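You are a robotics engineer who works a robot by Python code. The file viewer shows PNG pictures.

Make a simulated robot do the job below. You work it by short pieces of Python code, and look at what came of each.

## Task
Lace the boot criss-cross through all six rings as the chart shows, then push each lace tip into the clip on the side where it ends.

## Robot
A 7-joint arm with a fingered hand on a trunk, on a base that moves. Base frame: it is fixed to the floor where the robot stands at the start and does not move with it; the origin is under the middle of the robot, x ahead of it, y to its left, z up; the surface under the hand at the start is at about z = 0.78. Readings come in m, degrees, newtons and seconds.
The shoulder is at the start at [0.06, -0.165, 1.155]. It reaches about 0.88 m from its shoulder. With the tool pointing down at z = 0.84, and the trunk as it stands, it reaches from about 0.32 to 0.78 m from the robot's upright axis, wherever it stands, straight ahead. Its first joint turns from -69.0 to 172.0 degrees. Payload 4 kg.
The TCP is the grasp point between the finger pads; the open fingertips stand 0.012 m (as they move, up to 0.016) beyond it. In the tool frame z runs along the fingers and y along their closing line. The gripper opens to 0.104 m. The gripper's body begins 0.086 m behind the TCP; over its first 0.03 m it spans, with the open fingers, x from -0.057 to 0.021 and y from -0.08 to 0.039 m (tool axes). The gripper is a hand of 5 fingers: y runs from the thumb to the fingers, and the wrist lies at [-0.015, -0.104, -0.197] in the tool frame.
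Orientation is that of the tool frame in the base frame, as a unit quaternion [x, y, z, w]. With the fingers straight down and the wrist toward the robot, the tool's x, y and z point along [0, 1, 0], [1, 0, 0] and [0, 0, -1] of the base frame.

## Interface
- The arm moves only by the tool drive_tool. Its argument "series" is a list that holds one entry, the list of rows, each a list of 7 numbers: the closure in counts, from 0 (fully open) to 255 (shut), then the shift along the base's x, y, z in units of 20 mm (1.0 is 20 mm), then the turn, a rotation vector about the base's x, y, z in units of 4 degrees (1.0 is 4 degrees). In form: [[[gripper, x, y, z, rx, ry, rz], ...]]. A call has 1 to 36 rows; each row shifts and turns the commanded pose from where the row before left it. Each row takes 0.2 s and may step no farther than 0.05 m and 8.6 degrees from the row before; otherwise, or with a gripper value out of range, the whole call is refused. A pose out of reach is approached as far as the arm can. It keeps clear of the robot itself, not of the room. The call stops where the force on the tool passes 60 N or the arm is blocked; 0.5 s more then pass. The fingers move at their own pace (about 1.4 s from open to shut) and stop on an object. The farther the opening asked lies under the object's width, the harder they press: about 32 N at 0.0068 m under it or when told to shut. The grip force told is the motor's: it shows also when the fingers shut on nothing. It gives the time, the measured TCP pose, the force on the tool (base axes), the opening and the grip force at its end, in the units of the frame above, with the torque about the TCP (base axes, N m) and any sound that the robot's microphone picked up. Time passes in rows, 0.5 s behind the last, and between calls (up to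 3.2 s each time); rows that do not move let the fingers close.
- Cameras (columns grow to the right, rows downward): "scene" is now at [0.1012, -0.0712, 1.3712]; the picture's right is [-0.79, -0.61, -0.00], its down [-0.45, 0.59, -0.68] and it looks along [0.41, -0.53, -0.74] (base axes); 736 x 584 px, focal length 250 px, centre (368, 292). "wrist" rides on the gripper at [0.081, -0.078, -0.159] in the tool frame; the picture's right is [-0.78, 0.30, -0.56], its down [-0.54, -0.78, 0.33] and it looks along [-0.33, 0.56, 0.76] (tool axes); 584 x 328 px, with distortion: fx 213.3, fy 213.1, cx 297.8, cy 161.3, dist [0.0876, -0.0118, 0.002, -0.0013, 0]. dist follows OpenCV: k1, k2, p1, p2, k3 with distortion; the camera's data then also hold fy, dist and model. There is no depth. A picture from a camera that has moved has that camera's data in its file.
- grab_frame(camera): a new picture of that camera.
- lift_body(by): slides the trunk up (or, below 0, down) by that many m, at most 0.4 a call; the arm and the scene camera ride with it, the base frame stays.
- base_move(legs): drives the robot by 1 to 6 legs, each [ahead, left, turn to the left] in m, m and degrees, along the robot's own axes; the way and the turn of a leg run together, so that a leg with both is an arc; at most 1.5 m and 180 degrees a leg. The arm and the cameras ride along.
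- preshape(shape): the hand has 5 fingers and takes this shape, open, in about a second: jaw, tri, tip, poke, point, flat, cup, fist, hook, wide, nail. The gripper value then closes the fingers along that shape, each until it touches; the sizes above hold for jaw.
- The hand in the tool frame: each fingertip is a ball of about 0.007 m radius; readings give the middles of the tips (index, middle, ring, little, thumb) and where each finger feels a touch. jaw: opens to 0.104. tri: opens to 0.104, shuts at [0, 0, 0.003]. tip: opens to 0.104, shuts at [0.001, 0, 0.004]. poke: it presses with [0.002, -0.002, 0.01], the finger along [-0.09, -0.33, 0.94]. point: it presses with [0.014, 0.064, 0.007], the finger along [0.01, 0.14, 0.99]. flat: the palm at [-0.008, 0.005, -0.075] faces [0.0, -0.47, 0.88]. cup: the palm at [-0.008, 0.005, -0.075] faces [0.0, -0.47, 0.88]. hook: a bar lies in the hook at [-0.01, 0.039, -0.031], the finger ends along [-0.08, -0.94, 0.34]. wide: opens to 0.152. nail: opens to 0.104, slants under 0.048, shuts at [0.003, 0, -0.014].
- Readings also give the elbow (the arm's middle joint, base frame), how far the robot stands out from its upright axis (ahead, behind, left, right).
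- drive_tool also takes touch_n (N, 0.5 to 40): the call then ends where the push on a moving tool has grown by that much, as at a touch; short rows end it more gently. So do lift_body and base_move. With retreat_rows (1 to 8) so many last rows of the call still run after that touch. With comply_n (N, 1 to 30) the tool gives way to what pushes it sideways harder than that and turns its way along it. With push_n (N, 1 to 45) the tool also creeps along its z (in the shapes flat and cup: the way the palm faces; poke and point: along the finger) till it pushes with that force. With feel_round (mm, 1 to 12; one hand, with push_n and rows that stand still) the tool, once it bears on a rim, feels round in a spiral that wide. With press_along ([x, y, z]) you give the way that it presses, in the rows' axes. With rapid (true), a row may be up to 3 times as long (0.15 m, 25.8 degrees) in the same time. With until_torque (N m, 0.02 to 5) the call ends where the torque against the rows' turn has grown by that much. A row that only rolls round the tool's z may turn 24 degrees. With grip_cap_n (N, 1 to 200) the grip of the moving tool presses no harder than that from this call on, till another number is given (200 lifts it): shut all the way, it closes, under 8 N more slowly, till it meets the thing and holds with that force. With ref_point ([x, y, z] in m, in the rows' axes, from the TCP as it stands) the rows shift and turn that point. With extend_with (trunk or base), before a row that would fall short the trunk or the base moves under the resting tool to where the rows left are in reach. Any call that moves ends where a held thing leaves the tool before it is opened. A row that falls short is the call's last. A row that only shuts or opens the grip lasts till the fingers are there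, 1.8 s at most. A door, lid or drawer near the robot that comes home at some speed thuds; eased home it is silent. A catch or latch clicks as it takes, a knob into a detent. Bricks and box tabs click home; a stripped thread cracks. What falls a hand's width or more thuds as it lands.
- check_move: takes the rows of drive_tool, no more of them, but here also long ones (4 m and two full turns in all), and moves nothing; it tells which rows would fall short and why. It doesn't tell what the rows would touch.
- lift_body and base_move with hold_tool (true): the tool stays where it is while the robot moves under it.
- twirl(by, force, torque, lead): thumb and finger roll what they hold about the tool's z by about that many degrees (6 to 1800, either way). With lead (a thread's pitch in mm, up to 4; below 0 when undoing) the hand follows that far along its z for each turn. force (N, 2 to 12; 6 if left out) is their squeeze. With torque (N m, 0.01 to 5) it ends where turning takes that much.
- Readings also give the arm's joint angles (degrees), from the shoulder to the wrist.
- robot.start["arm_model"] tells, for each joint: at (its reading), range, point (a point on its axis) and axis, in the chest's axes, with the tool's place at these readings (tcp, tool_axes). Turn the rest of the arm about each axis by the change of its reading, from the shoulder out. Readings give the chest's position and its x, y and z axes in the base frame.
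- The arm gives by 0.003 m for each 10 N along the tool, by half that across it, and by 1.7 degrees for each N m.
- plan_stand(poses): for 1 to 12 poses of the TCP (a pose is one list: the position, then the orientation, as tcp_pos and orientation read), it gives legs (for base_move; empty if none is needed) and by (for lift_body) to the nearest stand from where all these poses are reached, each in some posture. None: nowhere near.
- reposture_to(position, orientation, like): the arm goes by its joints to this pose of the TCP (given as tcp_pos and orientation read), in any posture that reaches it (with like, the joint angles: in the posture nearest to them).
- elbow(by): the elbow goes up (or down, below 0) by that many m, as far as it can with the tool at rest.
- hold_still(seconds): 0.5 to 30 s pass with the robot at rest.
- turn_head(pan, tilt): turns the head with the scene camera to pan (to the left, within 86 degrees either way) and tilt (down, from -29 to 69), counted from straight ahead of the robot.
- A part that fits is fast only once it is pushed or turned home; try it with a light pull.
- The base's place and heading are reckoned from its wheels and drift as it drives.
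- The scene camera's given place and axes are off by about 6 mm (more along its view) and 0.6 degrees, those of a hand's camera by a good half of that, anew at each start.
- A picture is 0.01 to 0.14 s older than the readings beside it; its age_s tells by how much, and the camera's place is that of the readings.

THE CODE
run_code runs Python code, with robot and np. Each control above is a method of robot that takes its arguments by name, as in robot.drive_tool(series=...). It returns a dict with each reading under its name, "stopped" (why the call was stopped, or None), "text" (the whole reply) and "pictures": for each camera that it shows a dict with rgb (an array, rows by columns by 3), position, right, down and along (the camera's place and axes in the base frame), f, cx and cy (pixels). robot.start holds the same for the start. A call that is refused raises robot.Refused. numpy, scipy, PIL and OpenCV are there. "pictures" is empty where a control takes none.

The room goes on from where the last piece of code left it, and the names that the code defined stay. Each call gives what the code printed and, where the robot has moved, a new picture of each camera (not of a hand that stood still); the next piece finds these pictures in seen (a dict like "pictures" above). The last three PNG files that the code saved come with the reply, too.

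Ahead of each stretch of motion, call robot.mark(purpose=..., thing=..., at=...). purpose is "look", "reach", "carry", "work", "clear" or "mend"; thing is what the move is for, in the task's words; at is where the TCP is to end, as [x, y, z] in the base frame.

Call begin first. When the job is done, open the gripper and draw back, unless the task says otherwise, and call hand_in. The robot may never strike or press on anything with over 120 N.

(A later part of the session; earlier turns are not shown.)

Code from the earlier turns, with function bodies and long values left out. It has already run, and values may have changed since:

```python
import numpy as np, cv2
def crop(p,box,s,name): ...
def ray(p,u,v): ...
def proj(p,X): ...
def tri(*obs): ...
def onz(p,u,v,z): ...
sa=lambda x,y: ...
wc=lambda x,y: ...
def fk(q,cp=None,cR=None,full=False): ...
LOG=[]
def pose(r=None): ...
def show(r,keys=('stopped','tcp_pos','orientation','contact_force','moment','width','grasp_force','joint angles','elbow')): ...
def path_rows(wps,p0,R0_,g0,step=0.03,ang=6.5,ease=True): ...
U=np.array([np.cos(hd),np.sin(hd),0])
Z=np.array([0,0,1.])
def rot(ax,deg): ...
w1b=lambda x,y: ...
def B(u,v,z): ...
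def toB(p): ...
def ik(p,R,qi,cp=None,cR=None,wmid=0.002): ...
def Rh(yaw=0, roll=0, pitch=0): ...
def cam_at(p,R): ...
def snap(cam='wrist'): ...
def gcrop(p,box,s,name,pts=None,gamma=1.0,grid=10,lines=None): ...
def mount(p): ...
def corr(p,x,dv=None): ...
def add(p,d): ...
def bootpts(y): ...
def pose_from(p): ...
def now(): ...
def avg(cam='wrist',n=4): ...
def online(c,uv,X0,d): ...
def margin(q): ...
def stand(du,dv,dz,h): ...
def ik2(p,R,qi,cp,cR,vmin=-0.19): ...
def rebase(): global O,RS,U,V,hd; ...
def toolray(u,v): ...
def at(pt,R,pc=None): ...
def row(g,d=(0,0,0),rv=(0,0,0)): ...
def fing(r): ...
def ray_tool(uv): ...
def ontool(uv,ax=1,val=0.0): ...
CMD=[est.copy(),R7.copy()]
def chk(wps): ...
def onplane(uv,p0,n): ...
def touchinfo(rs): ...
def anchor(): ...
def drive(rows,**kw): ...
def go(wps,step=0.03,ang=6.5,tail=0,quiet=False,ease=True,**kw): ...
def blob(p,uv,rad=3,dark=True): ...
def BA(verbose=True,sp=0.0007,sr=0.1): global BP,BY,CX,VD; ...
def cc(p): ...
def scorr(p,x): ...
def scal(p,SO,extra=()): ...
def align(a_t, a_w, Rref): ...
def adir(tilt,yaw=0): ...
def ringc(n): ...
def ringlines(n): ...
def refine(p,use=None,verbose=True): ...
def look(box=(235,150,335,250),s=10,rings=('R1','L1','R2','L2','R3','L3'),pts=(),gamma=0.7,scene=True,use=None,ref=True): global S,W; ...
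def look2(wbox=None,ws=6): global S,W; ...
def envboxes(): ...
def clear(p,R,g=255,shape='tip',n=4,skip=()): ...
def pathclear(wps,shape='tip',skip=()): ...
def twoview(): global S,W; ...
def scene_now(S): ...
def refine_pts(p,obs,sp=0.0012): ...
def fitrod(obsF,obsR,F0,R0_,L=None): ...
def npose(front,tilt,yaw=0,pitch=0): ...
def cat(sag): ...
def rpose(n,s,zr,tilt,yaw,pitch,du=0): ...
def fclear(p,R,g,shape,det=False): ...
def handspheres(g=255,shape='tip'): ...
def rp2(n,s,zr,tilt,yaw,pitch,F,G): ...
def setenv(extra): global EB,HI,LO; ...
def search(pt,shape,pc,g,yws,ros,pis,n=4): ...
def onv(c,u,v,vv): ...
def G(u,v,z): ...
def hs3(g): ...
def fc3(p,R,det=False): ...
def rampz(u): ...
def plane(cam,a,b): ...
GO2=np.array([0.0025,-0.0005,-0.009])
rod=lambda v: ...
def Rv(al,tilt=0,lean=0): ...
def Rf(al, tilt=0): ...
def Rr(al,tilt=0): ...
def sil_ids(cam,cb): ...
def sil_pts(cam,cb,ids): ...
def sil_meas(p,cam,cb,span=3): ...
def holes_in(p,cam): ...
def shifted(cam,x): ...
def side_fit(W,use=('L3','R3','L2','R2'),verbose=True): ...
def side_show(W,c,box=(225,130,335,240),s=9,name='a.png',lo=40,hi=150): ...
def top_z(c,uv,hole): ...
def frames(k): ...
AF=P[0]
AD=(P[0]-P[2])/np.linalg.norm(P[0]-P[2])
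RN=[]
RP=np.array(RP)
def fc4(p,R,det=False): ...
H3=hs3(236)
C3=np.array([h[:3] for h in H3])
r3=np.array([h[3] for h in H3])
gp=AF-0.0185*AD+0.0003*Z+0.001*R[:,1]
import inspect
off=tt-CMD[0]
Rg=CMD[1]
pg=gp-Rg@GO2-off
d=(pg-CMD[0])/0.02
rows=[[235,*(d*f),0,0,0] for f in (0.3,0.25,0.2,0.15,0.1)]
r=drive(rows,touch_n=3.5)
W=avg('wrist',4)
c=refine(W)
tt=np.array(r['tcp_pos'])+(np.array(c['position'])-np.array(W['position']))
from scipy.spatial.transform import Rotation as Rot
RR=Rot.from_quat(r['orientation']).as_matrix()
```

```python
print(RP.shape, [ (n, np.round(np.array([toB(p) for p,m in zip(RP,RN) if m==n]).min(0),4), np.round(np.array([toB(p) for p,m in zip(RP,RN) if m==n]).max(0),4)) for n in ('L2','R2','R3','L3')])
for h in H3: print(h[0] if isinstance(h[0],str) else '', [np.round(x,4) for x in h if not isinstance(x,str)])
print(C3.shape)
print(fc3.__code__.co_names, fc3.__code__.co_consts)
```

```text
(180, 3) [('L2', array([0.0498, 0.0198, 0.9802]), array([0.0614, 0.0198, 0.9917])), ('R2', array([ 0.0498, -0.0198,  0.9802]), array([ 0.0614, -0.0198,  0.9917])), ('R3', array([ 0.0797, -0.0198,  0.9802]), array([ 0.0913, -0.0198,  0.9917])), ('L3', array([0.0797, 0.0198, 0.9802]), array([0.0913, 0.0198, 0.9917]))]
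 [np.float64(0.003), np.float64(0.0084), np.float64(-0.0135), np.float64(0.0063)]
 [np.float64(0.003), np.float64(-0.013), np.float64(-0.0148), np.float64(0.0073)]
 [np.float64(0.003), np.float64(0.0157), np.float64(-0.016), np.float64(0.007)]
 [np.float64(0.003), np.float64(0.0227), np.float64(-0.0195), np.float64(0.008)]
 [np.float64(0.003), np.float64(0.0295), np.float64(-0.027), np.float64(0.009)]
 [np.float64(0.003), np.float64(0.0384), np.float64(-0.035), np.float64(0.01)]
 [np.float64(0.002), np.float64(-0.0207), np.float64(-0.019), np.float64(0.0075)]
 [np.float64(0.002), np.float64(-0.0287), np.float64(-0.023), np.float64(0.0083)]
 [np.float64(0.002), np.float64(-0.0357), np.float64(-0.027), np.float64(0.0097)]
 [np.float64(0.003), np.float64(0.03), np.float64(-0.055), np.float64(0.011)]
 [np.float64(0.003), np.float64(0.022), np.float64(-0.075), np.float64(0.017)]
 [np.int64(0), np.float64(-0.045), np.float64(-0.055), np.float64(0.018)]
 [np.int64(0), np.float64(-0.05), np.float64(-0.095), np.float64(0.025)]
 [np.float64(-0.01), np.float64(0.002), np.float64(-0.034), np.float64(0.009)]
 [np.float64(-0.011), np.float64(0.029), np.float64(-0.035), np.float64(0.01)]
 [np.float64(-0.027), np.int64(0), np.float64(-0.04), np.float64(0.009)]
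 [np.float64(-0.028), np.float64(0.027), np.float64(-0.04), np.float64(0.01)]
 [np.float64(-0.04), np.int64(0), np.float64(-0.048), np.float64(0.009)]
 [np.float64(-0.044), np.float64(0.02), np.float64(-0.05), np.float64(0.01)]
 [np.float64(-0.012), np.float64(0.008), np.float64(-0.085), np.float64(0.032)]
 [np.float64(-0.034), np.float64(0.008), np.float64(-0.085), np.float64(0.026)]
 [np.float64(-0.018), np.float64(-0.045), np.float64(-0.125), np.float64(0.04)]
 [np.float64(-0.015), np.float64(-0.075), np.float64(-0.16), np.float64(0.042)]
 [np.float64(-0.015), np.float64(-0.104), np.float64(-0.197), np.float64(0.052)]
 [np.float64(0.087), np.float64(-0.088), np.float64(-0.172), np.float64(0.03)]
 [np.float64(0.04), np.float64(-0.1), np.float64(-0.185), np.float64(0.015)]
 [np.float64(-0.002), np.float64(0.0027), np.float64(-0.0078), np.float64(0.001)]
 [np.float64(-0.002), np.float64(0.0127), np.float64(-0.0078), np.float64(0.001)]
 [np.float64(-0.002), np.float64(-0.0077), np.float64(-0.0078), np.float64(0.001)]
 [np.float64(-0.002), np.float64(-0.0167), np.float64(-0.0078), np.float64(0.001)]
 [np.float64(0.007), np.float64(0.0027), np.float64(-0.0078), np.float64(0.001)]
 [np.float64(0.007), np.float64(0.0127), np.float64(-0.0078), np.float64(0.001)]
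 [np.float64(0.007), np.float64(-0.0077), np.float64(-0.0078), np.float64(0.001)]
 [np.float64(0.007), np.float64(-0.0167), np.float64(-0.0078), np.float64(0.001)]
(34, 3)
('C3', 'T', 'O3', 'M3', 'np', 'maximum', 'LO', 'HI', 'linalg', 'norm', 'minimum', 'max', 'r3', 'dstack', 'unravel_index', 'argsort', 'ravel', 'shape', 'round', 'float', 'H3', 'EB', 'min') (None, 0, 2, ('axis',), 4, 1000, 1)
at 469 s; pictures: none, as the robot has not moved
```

```python
C5=C3.copy()
for i in (0,2,3,4,5): C5[i,1]+=0.0032
for i in (1,6,7,8): C5[i,1]+=0.0006
for i,h in enumerate(H3):
    if i>=26:
        C5[i,1]+= 0.0021 if C3[i,1]>0 else 0.0021
names=[str([x for x in h if isinstance(x,str)]) for h in H3]
C3_old=C3.copy()
C3=C5
print(fc4(tt,RR,True))
res=[]
for yaw in (88,92,95,98,101,104):
  for pitch in (5,8,11,14):
    for roll in (-8,-5,-2):
      R_=Rh(yaw,roll,pitch)
      for s in (0.019,0.0205,0.022,0.0235,0.025):
        g_=AF-AD*s+Z*0.0003
        p_=g_-R_@GO2
        res.append((fc4(p_,R_),yaw,pitch,roll,s,fc4(p_,R_,True)))
res.sort(key=lambda x:-x[0])
for x in res[:25]: print(x)
print()
for yaw in (95,98,101,104):
    for x in [x for x in res if x[1]==yaw][:3]: print(x)
```

```text
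[(0.2, 'idx2', 'L2'), (0.8, 'thumb', 'R2'), (1.4, 'th2', 'R2'), (3.3, 'idxDIP', 'L2')]
(np.float64(-0.0006055663007771264), 92, 8, -8, 0.022, [(-0.6, 'nail', 'flapR'), (-0.3, 'idx2', 'L2'), (-0.1, 'lPIP', 'clip'), (0.6, 'nail', 'flapR')])
(np.float64(-0.0007775986778906484), 95, 11, -5, 0.019, [(-0.8, 'idx2', 'L2'), (-0.5, 'nail', 'flapR'), (-0.2, 'th2', 'R2'), (-0.0, 'lPIP', 'clip')])
(np.float64(-0.0007887384954850549), 88, 8, -8, 0.022, [(-0.8, 'lPIP', 'clip'), (-0.8, 'th2', 'R2'), (-0.6, 'nail', 'flapR'), (0.6, 'nail', 'flapR')])
(np.float64(-0.0007930463073427369), 92, 5, -8, 0.022, [(-0.8, 'idx2', 'L2'), (-0.7, 'lPIP', 'clip'), (0.1, 'nail', 'flapR'), (0.7, 'th2', 'R2')])
(np.float64(-0.0009154819711607598), 98, 11, -5, 0.0205, [(-0.9, 'idx2', 'L2'), (-0.9, 'lDIP', 'clip'), (-0.8, 'nail', 'flapR'), (-0.6, 'lPIP', 'clip')])
(np.float64(-0.000965180477208682), 92, 8, -8, 0.0205, [(-1.0, 'idx2', 'L2'), (-0.5, 'th2', 'R2'), (-0.3, 'nail', 'flapR'), (0.9, 'nail', 'flapR')])
(np.float64(-0.0010097843432807076), 95, 8, -8, 0.022, [(-1.0, 'idx2', 'L2'), (-0.6, 'nail', 'flapR'), (-0.2, 'th2', 'R3'), (0.6, 'lDIP', 'clip')])
(np.float64(-0.0010316004757234811), 92, 11, -8, 0.0205, [(-1.0, 'nail', 'flapR'), (-0.5, 'th2', 'R2'), (-0.2, 'idx2', 'L2'), (0.2, 'nail', 'flapR')])
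(np.float64(-0.0010316004757234811), 95, 11, -8, 0.0205, [(-1.0, 'nail', 'flapR'), (-0.8, 'idx2', 'L2'), (0.2, 'nail', 'flapR'), (0.4, 'thumb', 'flapR')])
(np.float64(-0.0010992202506434278), 92, 8, -5, 0.019, [(-1.1, 'lPIP', 'clip'), (-1.1, 'th2', 'R2'), (-1.0, 'idx2', 'L2'), (-0.2, 'thumb', 'R2')])
(np.float64(-0.0011034637015097382), 95, 5, -8, 0.0235, [(-1.1, 'lPIP', 'clip'), (-1.0, 'th2', 'R3'), (-0.7, 'idx2', 'L2'), (-0.6, 'lDIP', 'clip')])
(np.float64(-0.0011538769343030898), 95, 11, -8, 0.019, [(-1.2, 'idx2', 'L2'), (-0.7, 'nail', 'flapR'), (-0.5, 'th2', 'R2'), (0.1, 'idxDIP', 'L2')])
(np.float64(-0.0011768945749502657), 92, 8, -8, 0.0235, [(-1.2, 'lPIP', 'clip'), (-0.9, 'nail', 'flapR'), (-0.7, 'lDIP', 'clip'), (-0.5, 'th2', 'R3')])
(np.float64(-0.0012189822377401355), 92, 11, -5, 0.019, [(-1.2, 'th2', 'R2'), (-0.6, 'lPIP', 'clip'), (-0.5, 'nail', 'flapR'), (-0.3, 'idx2', 'L2')])
(np.float64(-0.001231799072934272), 95, 11, -5, 0.0205, [(-1.2, 'lPIP', 'clip'), (-0.8, 'lDIP', 'clip'), (-0.8, 'nail', 'flapR'), (-0.4, 'idx2', 'L2')])
(np.float64(-0.001240159471966539), 92, 14, -5, 0.019, [(-1.2, 'nail', 'flapR'), (-1.2, 'th2', 'R2'), (-0.5, 'nail', 'flapR'), (-0.4, 'thumb', 'R2')])
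(np.float64(-0.001240159471966539), 95, 14, -5, 0.019, [(-1.2, 'nail', 'flapR'), (-0.5, 'nail', 'flapR'), (-0.2, 'th2', 'R2'), (0.0, 'idx2', 'L2')])
(np.float64(-0.001240159471966539), 98, 14, -5, 0.019, [(-1.2, 'nail', 'flapR'), (-0.5, 'nail', 'flapR'), (-0.4, 'idx2', 'L2'), (-0.1, 'palm', 'Btip')])
(np.float64(-0.001240159471966539), 101, 14, -5, 0.019, [(-1.2, 'nail', 'flapR'), (-0.8, 'idx2', 'L2'), (-0.5, 'nail', 'flapR'), (-0.3, 'th2', 'R3')])
(np.float64(-0.001252606657663357), 98, 11, -5, 0.019, [(-1.3, 'idx2', 'L2'), (-0.5, 'nail', 'flapR'), (-0.0, 'idxDIP', 'L2'), (0.2, 'nail', 'flapR')])
(np.float64(-0.0012822618561232296), 98, 11, -8, 0.0205, [(-1.3, 'idx2', 'L2'), (-1.0, 'nail', 'flapR'), (-0.2, 'th2', 'R3'), (0.0, 'idxDIP', 'L2')])
(np.float64(-0.0013154766791572117), 88, 11, -8, 0.022, [(-1.3, 'nail', 'flapR'), (-0.8, 'th2', 'R2'), (-0.1, 'lPIP', 'clip'), (-0.1, 'nail', 'flapR')])
(np.float64(-0.0013154766791572117), 92, 11, -8, 0.022, [(-1.3, 'nail', 'flapR'), (-0.1, 'nail', 'flapR'), (0.2, 'thumb', 'flapR'), (0.3, 'idx2', 'L2')])
(np.float64(-0.0013154766791572117), 95, 11, -8, 0.022, [(-1.3, 'nail', 'flapR'), (-0.5, 'th2', 'R3'), (-0.3, 'idx2', 'L2'), (-0.1, 'nail', 'flapR')])
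(np.float64(-0.0014281910607777959), 104, 14, -5, 0.019, [(-1.4, 'th2', 'R3'), (-1.2, 'nail', 'flapR'), (-1.1, 'idx2', 'L2'), (-0.5, 'nail', 'flapR')])

(np.float64(-0.0007775986778906484), 95, 11, -5, 0.019, [(-0.8, 'idx2', 'L2'), (-0.5, 'nail', 'flapR'), (-0.2, 'th2', 'R2'), (-0.0, 'lPIP', 'clip')])
(np.float64(-0.0010097843432807076), 95, 8, -8, 0.022, [(-1.0, 'idx2', 'L2'), (-0.6, 'nail', 'flapR'), (-0.2, 'th2', 'R3'), (0.6, 'lDIP', 'clip')])
(np.float64(-0.0010316004757234811), 95, 11, -8, 0.0205, [(-1.0, 'nail', 'flapR'), (-0.8, 'idx2', 'L2'), (0.2, 'nail', 'flapR'), (0.4, 'thumb', 'flapR')])
(np.float64(-0.0009154819711607598), 98, 11, -5, 0.0205, [(-0.9, 'idx2', 'L2'), (-0.9, 'lDIP', 'clip'), (-0.8, 'nail', 'flapR'), (-0.6, 'lPIP', 'clip')])
(np.float64(-0.001240159471966539), 98, 14, -5, 0.019, [(-1.2, 'nail', 'flapR'), (-0.5, 'nail', 'flapR'), (-0.4, 'idx2', 'L2'), (-0.1, 'palm', 'Btip')])
(np.float64(-0.001252606657663357), 98, 11, -5, 0.019, [(-1.3, 'idx2', 'L2'), (-0.5, 'nail', 'flapR'), (-0.0, 'idxDIP', 'L2'), (0.2, 'nail', 'flapR')])
(np.float64(-0.001240159471966539), 101, 14, -5, 0.019, [(-1.2, 'nail', 'flapR'), (-0.8, 'idx2', 'L2'), (-0.5, 'nail', 'flapR'), (-0.3, 'th2', 'R3')])
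(np.float64(-0.0014471430570180957), 101, 14, -8, 0.019, [(-1.4, 'nail', 'flapR'), (-1.1, 'idx2', 'L2'), (-0.2, 'nail', 'flapR'), (-0.1, 'th2', 'R3')])
(np.float64(-0.0015576367940737864), 101, 11, -5, 0.0205, [(-1.6, 'th2', 'R3'), (-1.4, 'idx2', 'L2'), (-0.9, 'lDIP', 'clip'), (-0.8, 'nail', 'flapR')])
(np.float64(-0.0014281910607777959), 104, 14, -5, 0.019, [(-1.4, 'th2', 'R3'), (-1.2, 'nail', 'flapR'), (-1.1, 'idx2', 'L2'), (-0.5, 'nail', 'flapR')])
(np.float64(-0.0014471430570180957), 104, 14, -8, 0.019, [(-1.4, 'nail', 'flapR'), (-1.3, 'idx2', 'L2'), (-1.2, 'th2', 'R3'), (-0.2, 'nail', 'flapR')])
(np.float64(-0.0017270785465623199), 104, 11, -2, 0.019, [(-1.7, 'idx2', 'L2'), (-1.6, 'lDIP', 'clip'), (-1.5, 'th2', 'R3'), (-1.1, 'palm', 'Btip')])
at 469 s; pictures: none, as the robot has not moved
```

```python
off=tt-CMD[0]
Rg=Rh(93,-8,10)
g2=AF-AD*0.022+Z*0.0002
g1=g2+Z*0.0045
print(fc4(g1-Rg@GO2,Rg,True),fc4(g2-Rg@GO2,Rg,True))
p1=g1-Rg@GO2-off; p2=g2-Rg@GO2-off
robot.mark(purpose='mend',thing='left lace tip',at=[float(x) for x in p2])
r=go([(p1,Rg,235),(p2,Rg,235)],step=0.002,ang=3.5,touch_n=4)
print(r['text'])
W=avg('wrist',4)
c=refine(W)
tt=np.array(r['tcp_pos'])+(np.array(c['position'])-np.array(W['position']))
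RR=Rot.from_quat(r['orientation']).as_matrix()
print('GO2 at',toB(tt+RR@GO2),'want',toB(g2))
print('rod in tool',RR.T@(AF-tt),RR.T@(g2-tt))
gcrop(W,(235,150,345,250),9,'a.png',pts=[proj(c,p) for p in (AF,AF-AD*0.034,g2)],gamma=0.6)
```

```text
[(2.0, 'th2', 'R3'), (2.1, 'lDIP', 'clip'), (2.9, 'idx2', 'L2'), (3.0, 'thumb', 'R2')] [(-1.2, 'nail', 'flapR'), (-0.2, 'idx2', 'L2'), (0.1, 'nail', 'flapR'), (0.3, 'th2', 'R3')]
{'stopped': "stopped in row 7: the force on the tool changed by as much as was asked; the commanded pose now lies on the row's line, as far along as the tool got", 'tcp_pos': [0.504, -0.4821, 0.9792], 'orientation': [0.075, 0.991, 0.083, 0.077], 'contact_force': [-2.3, 0.3, 1.7], 'moment': [0.01, -0.1, -0.05], 'width': 0.0086, 'grasp_force': 0.0, 'joint angles': [73.6, 72.3, -64.3, 53.8, 127.9, -95.8, -99.4], 'elbow': [0.1769, -0.4831, 1.1342]}
{'touch': [[0.0071, 0.0187, -0.0119], None, None, [-0.0451, 0.0101, -0.0414], [-0.0044, -0.0209, -0.0161]], "joints allow a turn about the tool's z of": [260.0, -70.0], 'stopped in row 7': "the force on the tool changed by as much as was asked; the commanded pose now lies on the row's line, as far along as the tool got"}
reading-cmd mm [-0.5 -0.7 -0.2] at [0.0742 0.0017 0.9794]
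time_s: 470.6
tcp_pos: [0.504, -0.4821, 0.9792]
orientation: [0.075, 0.991, 0.083, 0.077]
contact_force: [-2.3, 0.3, 1.7]
moment: [0.01, -0.1, -0.05]
width: 0.0086
grasp_force: 0.0
shape: nail
fingertips: [[0.0027, 0.0119, -0.0132], [-0.0086, -0.0024, -0.0471], [-0.0246, -0.0071, -0.0548], [-0.0357, -0.0085, -0.061], [0.0033, -0.0118, -0.0159]]
touch: [[0.0071, 0.0187, -0.0119], -, -, [-0.0451, 0.0101, -0.0414], [-0.0044, -0.0209, -0.0161]]
joint angles: [73.6, 72.3, -64.3, 53.8, 127.9, -95.8, -99.4]
elbow: [0.1769, -0.4831, 1.1342]
joints allow a turn about the tool's z of: [260.0, -70.0]
trunk travel left (down, up): [-0.653, 0.257]
robot x, y, heading: [0.0019, -0.0003, 0.1]
stands out: [0.555, 0.24, 0.24, 0.677]
chest position: [0.0019, -0.0051, 1.1589]
chest axes: [[1.0, -0.0001, -0.0014], [0.0001, 1.0, 0.0043], [0.0014, -0.0043, 1.0]]
head pan, tilt: [-52.4, 47.3]
stopped in row 7: the force on the tool changed by as much as was asked; the commanded pose now lies on the row's line, as far along as the tool got
view shift uvz mm [ 0.8 -0.1 -0.2] holes 0
GO2 at [0.0704 0.0005 0.9869] want [0.0701 0.0001 0.9837]
rod in tool [ 0.0224 -0.0085 -0.0141] [ 0.0032 -0.0014 -0.006 ]
at 471 s; pictures: scene, wrist, a.png
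```

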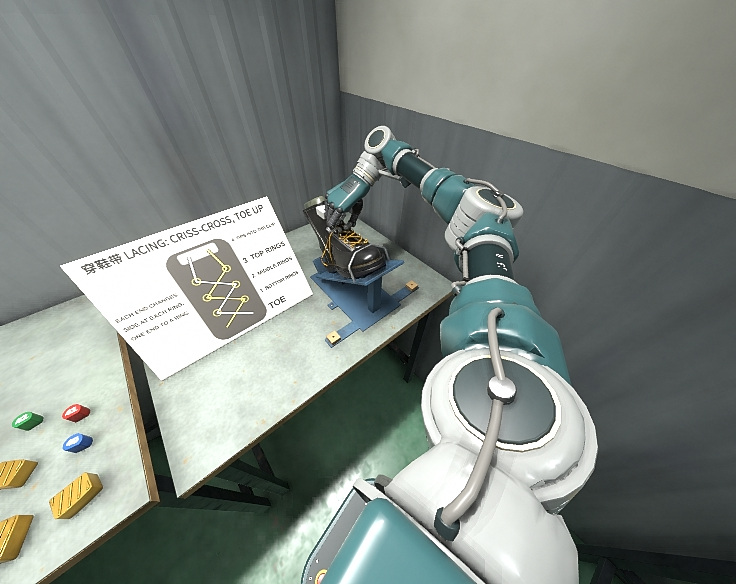

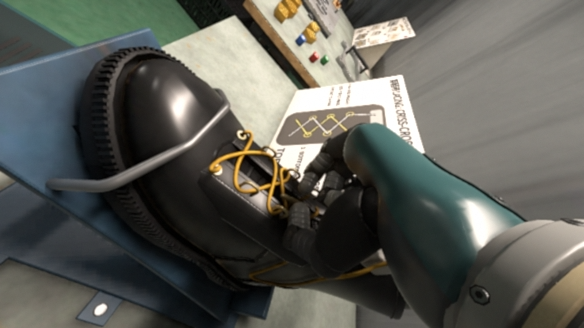

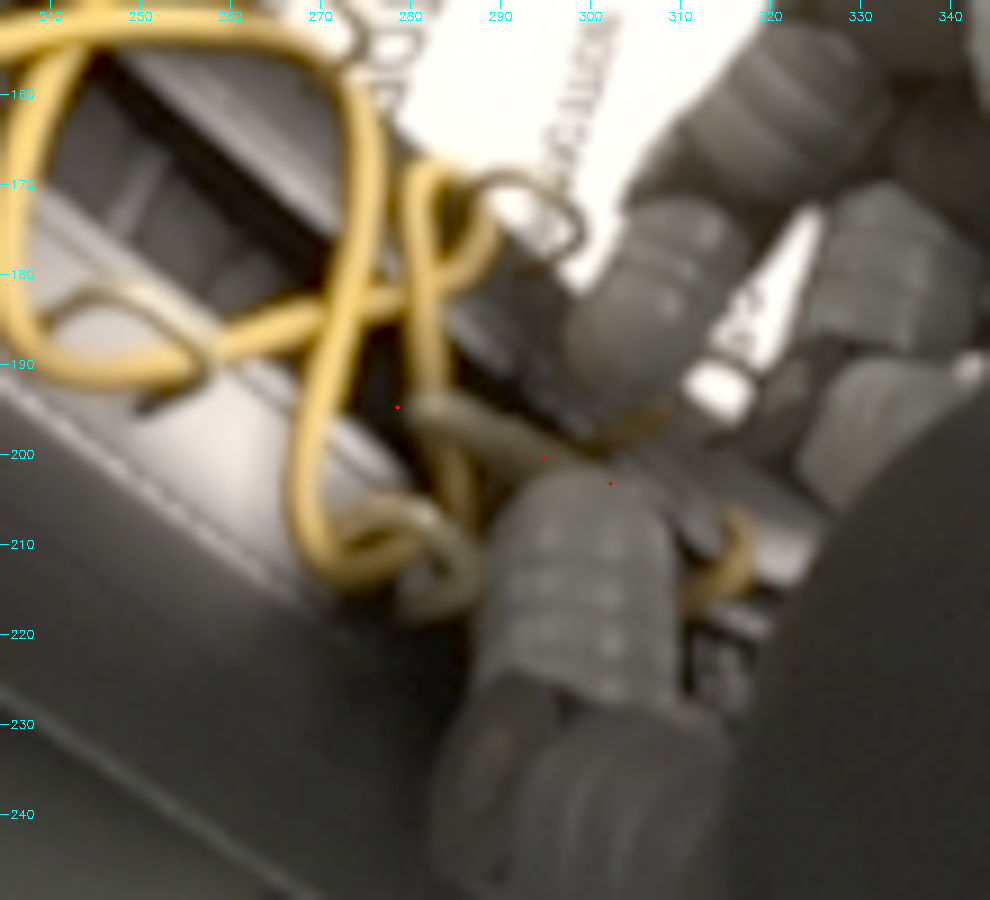

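```python
for t in r['touch']:
    if t is not None: print(toB(tt+RR@np.array(t)))
print(fc4(tt,RR,True))
def btip_clear(p,R_):
    P=p+C3@R_.T
    seg=np.array([B(0.125,-0.0135,z) for z in np.linspace(1.027,1.06,12)])
    d=np.linalg.norm(P[:,None]-seg[None],axis=2)-np.array(r3)[:,None]-0.002
    i=np.unravel_index(d.argmin(),d.shape)
    return round(d.min()*1000,1),i
print('now',btip_clear(tt,RR))
for yaw,roll,pitch in ((87,-10,10),(86,-12,10),(85,-12,8),(88,-12,10),(87,-14,10)):
    R_=Rh(yaw,roll,pitch)
    for du in (0.0695,0.0705,0.0715):
        g_=B(du,0.0002,0.9845)
        p_=g_-R_@GO2
        print(yaw,roll,pitch,du,fc4(p_,R_,True),btip_clear(p_,R_))
```

```text
[0.0639 0.0186 0.9925]
[0.1125 0.0076 1.027 ]
[ 0.078  -0.0204  0.9912]
[(0.9, 'th2', 'R3'), (1.3, 'lDIP', 'clip'), (2.0, 'nail', 'flapR'), (2.1, 'idx2', 'L2')]
now (np.float64(3.6), (np.int64(20), np.int64(11)))
87 -10 10 0.0695 [(-1.9, 'th2', 'R2'), (-0.5, 'nail', 'flapR'), (0.8, 'idx2', 'L2'), (1.0, 'nail', 'flapR')] (np.float64(6.5), (np.int64(20), np.int64(11)))
87 -10 10 0.0705 [(-0.9, 'th2', 'R2'), (-0.5, 'nail', 'flapR'), (1.0, 'nail', 'flapR'), (1.0, 'thumb', 'flapR')] (np.float64(5.5), (np.int64(20), np.int64(11)))
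87 -10 10 0.0715 [(-0.5, 'nail', 'flapR'), (0.0, 'th2', 'R2'), (1.0, 'nail', 'flapR'), (1.0, 'thumb', 'flapR')] (np.float64(4.6), (np.int64(20), np.int64(11)))
86 -12 10 0.0695 [(-2.4, 'th2', 'R2'), (-0.7, 'nail', 'flapR'), (0.7, 'idx2', 'L2'), (1.0, 'thumb', 'flapR')] (np.float64(9.4), (np.int64(20), np.int64(11)))
86 -12 10 0.0705 [(-1.5, 'th2', 'R2'), (-0.7, 'nail', 'flapR'), (1.0, 'thumb', 'flapR'), (1.2, 'nail', 'flapR')] (np.float64(8.5), (np.int64(20), np.int64(11)))
86 -12 10 0.0715 [(-0.7, 'nail', 'flapR'), (-0.5, 'th2', 'R2'), (1.0, 'thumb', 'flapR'), (1.2, 'nail', 'flapR')] (np.float64(7.5), (np.int64(20), np.int64(11)))
85 -12 8 0.0695 [(-2.6, 'th2', 'R2'), (-0.2, 'nail', 'flapR'), (0.7, 'idx2', 'L2'), (1.0, 'thumb', 'R2')] (np.float64(9.9), (np.int64(20), np.int64(11)))
85 -12 8 0.0705 [(-1.7, 'th2', 'R2'), (-0.2, 'nail', 'flapR'), (1.4, 'thumb', 'flapR'), (1.5, 'idx2', 'L2')] (np.float64(9.0), (np.int64(20), np.int64(11)))
85 -12 8 0.0715 [(-0.8, 'th2', 'R2'), (-0.2, 'nail', 'flapR'), (1.4, 'thumb', 'flapR'), (1.7, 'nail', 'flapR')] (np.float64(8.0), (np.int64(20), np.int64(11)))
88 -12 10 0.0695 [(-1.7, 'th2', 'R2'), (-0.7, 'nail', 'flapR'), (0.3, 'idx2', 'L2'), (1.0, 'thumb', 'flapR')] (np.float64(9.4), (np.int64(20), np.int64(11)))
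88 -12 10 0.0705 [(-0.8, 'th2', 'R2'), (-0.7, 'nail', 'flapR'), (1.0, 'idx2', 'L2'), (1.0, 'thumb', 'flapR')] (np.float64(8.4), (np.int64(20), np.int64(11)))
88 -12 10 0.0715 [(-0.7, 'nail', 'flapR'), (0.2, 'th2', 'R2'), (1.0, 'thumb', 'flapR'), (1.2, 'nail', 'flapR')] (np.float64(7.5), (np.int64(20), np.int64(11)))
87 -14 10 0.0695 [(-2.3, 'th2', 'R2'), (-0.8, 'nail', 'flapR'), (0.2, 'idx2', 'L2'), (0.9, 'thumb', 'flapR')] (np.float64(12.3), (np.int64(20), np.int64(11)))
87 -14 10 0.0705 [(-1.4, 'th2', 'R2'), (-0.8, 'nail', 'flapR'), (0.9, 'thumb', 'flapR'), (1.0, 'idx2', 'L2')] (np.float64(11.4), (np.int64(20), np.int64(11)))
87 -14 10 0.0715 [(-0.8, 'nail', 'flapR'), (-0.4, 'th2', 'R2'), (0.9, 'thumb', 'flapR'), (1.4, 'nail', 'flapR')] (np.float64(10.4), (np.int64(20), np.int64(11)))
at 471 s; pictures: none, as the robot has not moved
```

```python
off=tt-CMD[0]
print(off)
Rg=Rh(86.5,-11.5,8)
g1=B(0.0714,0.0004,0.9870); g2=B(0.0714,0.0004,0.9838)
p1=g1-Rg@GO2-off; p2=g2-Rg@GO2-off
robot.mark(purpose='mend',thing='left lace tip',at=[float(x) for x in p2])
r=go([(p1,Rg,235),(p2,Rg,235)],step=0.0015,ang=3.5,touch_n=5)
W=avg('wrist',4)
c=refine(W)
tt=np.array(r['tcp_pos'])+(np.array(c['position'])-np.array(W['position']))
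RR=Rot.from_quat(r['orientation']).as_matrix()
print(r['fingertips'])
for t in r.get('touch',[]) or []:
    if t is not None: print(toB(tt+RR@np.array(t)))
print('GO2 at',toB(tt+RR@GO2),'want',toB(g2))
print('rod in tool',RR.T@(AF-tt),RR.T@(AF-AD*0.022-tt))
gcrop(W,(235,150,345,250),9,'a.png',pts=[proj(c,p) for p in (AF,AF-AD*0.034,AF-AD*0.022)],gamma=0.6)
```

```text
[ 0.      0.0012 -0.0008]
{'stopped': None, 'tcp_pos': [0.506, -0.4832, 0.9777], 'orientation': [0.132, 0.984, 0.053, 0.108], 'contact_force': [0.3, -0.2, 1.7], 'moment': [-0.03, -0.06, 0.0], 'width': 0.009, 'grasp_force': 0.1, 'joint angles': [70.3, 78.3, -63.8, 64.2, 128.2, -84.3, -94.4], 'elbow': [0.1431, -0.4916, 1.1376]}
{'touch': [None, None, None, [-0.0446, 0.0094, -0.0424], [0.0097, -0.02, -0.018]], "joints allow a turn about the tool's z of": [240.0, -90.0]}
reading-cmd mm [ 0.1 -0.5  1.2] at [0.076  0.0007 0.9765]
view shift uvz mm [ 0.2  0.4 -0.5] holes 0
[[0.0027, 0.0119, -0.0132], [-0.0086, -0.0024, -0.0471], [-0.0246, -0.0071, -0.0548], [-0.0355, -0.0082, -0.0617], [0.0033, -0.0118, -0.0159]]
[0.1111 0.0041 1.028 ]
[ 0.0621 -0.0188  0.9896]
GO2 at [0.0716 0.0012 0.9849] want [0.0714 0.0004 0.9838]
rod in tool [ 0.0217 -0.0113 -0.0173] [ 0.0041 -0.0018 -0.0081]
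at 473 s; pictures: scene, wrist, a.png
```

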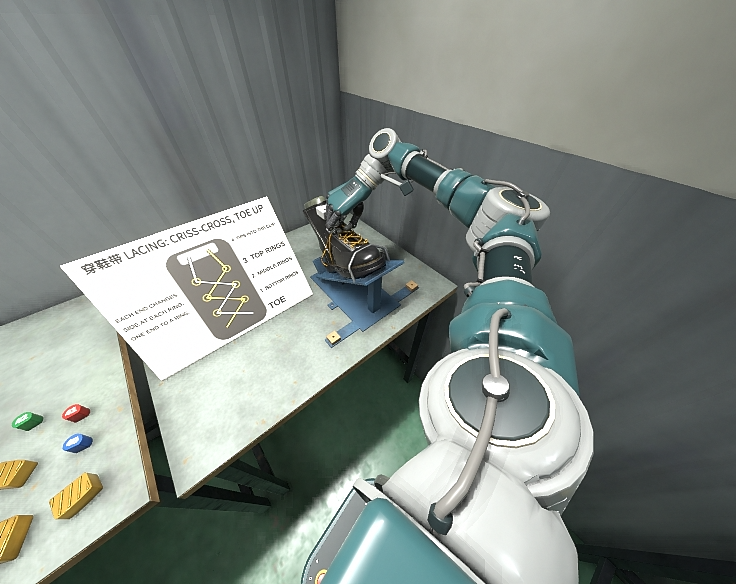

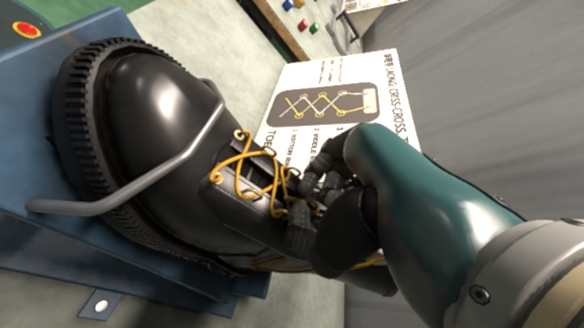

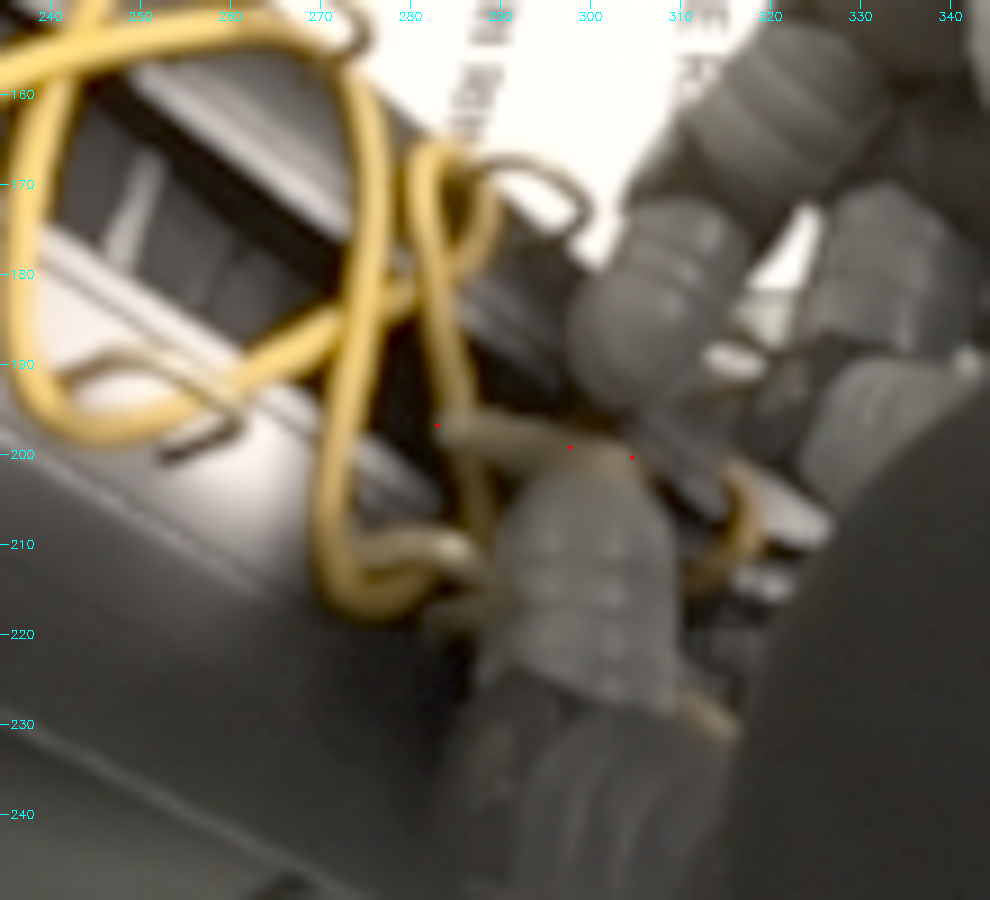

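```python
robot.mark(purpose='mend',thing='left lace tip',at=[float(x) for x in CMD[0]])
r=drive([[255,0,0,0,0,0,0]]*2,grip_cap_n=5)
print(r['text'])
ft=np.array(r['fingertips']); print('gap',np.linalg.norm(ft[0]-ft[4]))
W=avg('wrist',4)
c=refine(W)
tt=np.array(r['tcp_pos'])+(np.array(c['position'])-np.array(W['position']))
RR=Rot.from_quat(r['orientation']).as_matrix()
for t in r.get('touch',[]) or []:
    if t is not None: print(toB(tt+RR@np.array(t)))
gcrop(W,(255,160,335,235),12,'a.png',gamma=0.6)
```

```text
time_s: 474.2
tcp_pos: [0.5063, -0.4829, 0.9773]
orientation: [0.132, 0.984, 0.054, 0.107]
contact_force: [0.8, 0.4, 0.9]
mean force: [-0.07, 0.17, 0.94]
moment: [-0.03, 0.01, -0.06]
width: 0.0
grasp_force: 3.5
shape: nail
fingertips: [[0.0048, 0.0052, -0.0127], [-0.0088, -0.0036, -0.0531], [-0.0244, -0.0075, -0.0602], [-0.0358, -0.0084, -0.0664], [0.003, -0.0088, -0.0146]]
touch: [[0.005, 0.0004, -0.0065], -, -, [-0.0499, 0.0118, -0.0399], [0.0055, -0.0047, -0.0072]]
joint angles: [70.3, 78.3, -63.8, 64.3, 128.2, -84.2, -94.3]
elbow: [0.1431, -0.4916, 1.1376]
joints allow a turn about the tool's z of: [240.0, -90.0]
trunk travel left (down, up): [-0.653, 0.257]
robot x, y, heading: [0.0019, -0.0003, 0.1]
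stands out: [0.553, 0.24, 0.24, 0.664]
chest position: [0.0031, -0.004, 1.1584]
chest axes: [[1.0, 0.0002, -0.0019], [-0.0002, 1.0, 0.0044], [0.0019, -0.0044, 1.0]]
head pan, tilt: [-52.4, 47.3]
gap 0.014242541907960109
view shift uvz mm [ 1.2 -0.2  0. ] holes 0
[0.0709 0.0023 0.9822]
[0.1183 0.0062 1.027 ]
[ 0.0701 -0.0028  0.9821]
at 474 s; pictures: scene, wrist, a.png
```

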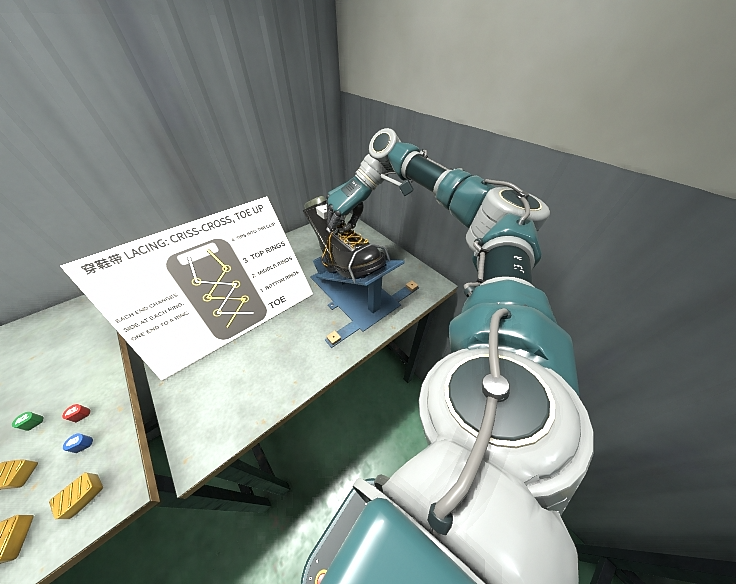

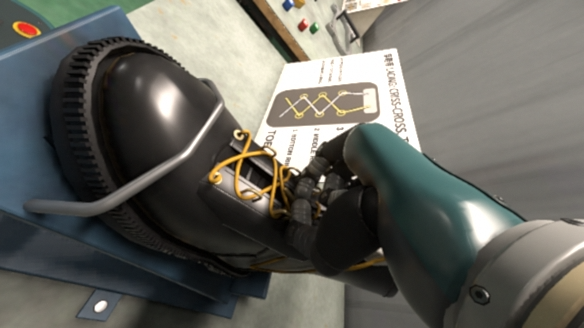

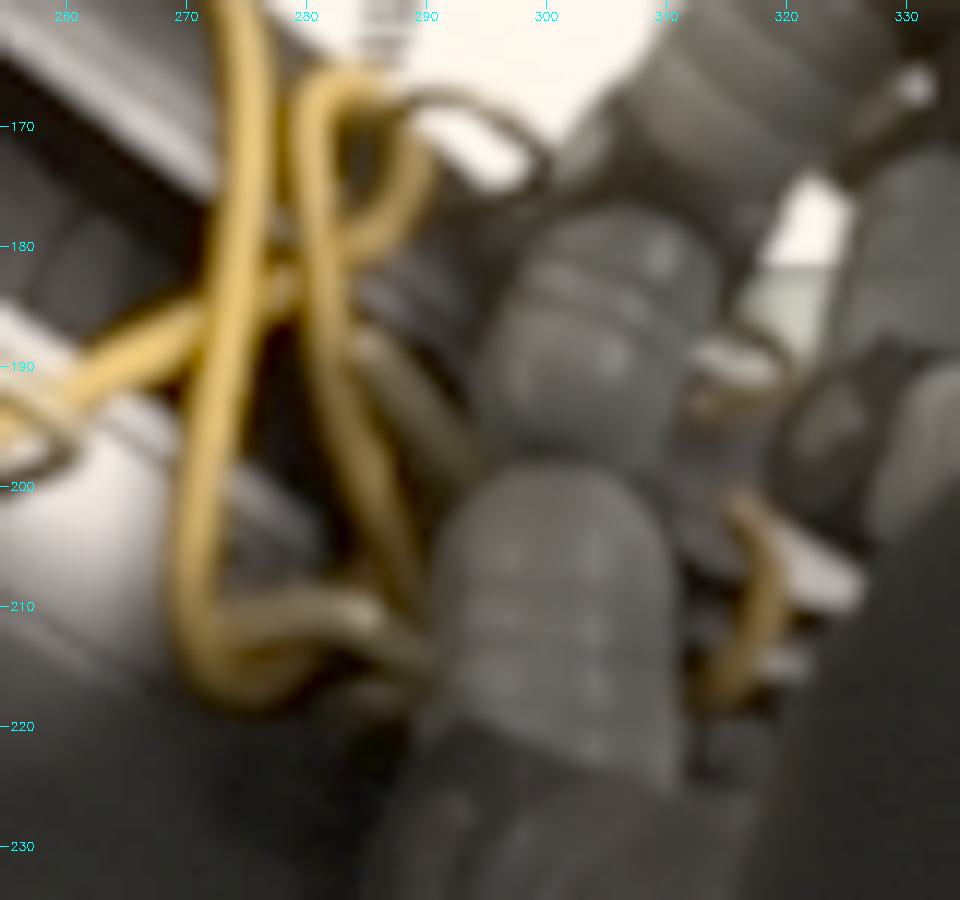

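```python
print(ontool((284,188),1,-0.002),ontool((295,199),1,-0.002))
up=Z*0.022-U*0.004
robot.mark(purpose='mend',thing='left lace tip',at=[float(x) for x in CMD[0]+up])
d=up/0.02
r=drive([[255,*(d*f),0,0,0] for f in (0.1,0.15,0.2,0.3,0.25)],touch_n=4)
print(r['text'])
ft=np.array(r['fingertips']); print('gap',np.linalg.norm(ft[0]-ft[4]))
W=avg('wrist',4)
c=refine(W)
tt=np.array(r['tcp_pos'])+(np.array(c['position'])-np.array(W['position']))
RR=Rot.from_quat(r['orientation']).as_matrix()
gcrop(W,(245,160,345,250),10,'a.png',gamma=0.6)
```

```text
[ 0.0227 -0.002  -0.016 ] [ 0.0071 -0.002  -0.0096]
time_s: 475.7
tcp_pos: [0.5014, -0.4816, 0.9988]
orientation: [0.132, 0.984, 0.054, 0.107]
contact_force: [0.2, -0.2, -0.2]
moment: [0.01, -0.02, -0.01]
width: 0.0
grasp_force: 2.8
shape: nail
fingertips: [[0.0041, 0.0051, -0.0127], [-0.0088, -0.0036, -0.0531], [-0.025, -0.006, -0.061], [-0.0346, -0.0062, -0.067], [0.0019, -0.0092, -0.0149]]
touch: [[0.0043, 0.0, -0.0071], -, -, -, [0.0042, -0.0041, -0.0084]]
joint angles: [72.4, 78.9, -62.4, 65.3, 127.1, -86.5, -91.6]
elbow: [0.1423, -0.4943, 1.1411]
joints allow a turn about the tool's z of: [240.0, -90.0]
trunk travel left (down, up): [-0.653, 0.257]
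robot x, y, heading: [0.0019, -0.0003, 0.1]
stands out: [0.549, 0.24, 0.24, 0.662]
chest position: [0.0028, -0.0041, 1.1584]
chest axes: [[1.0, -0.0001, -0.0016], [0.0001, 1.0, 0.0045], [0.0016, -0.0045, 1.0]]
head pan, tilt: [-52.4, 47.3]
gap 0.014634548165215078
view shift uvz mm [2.  0.6 1.2] holes 0
at 476 s; pictures: scene, wrist, a.png
```

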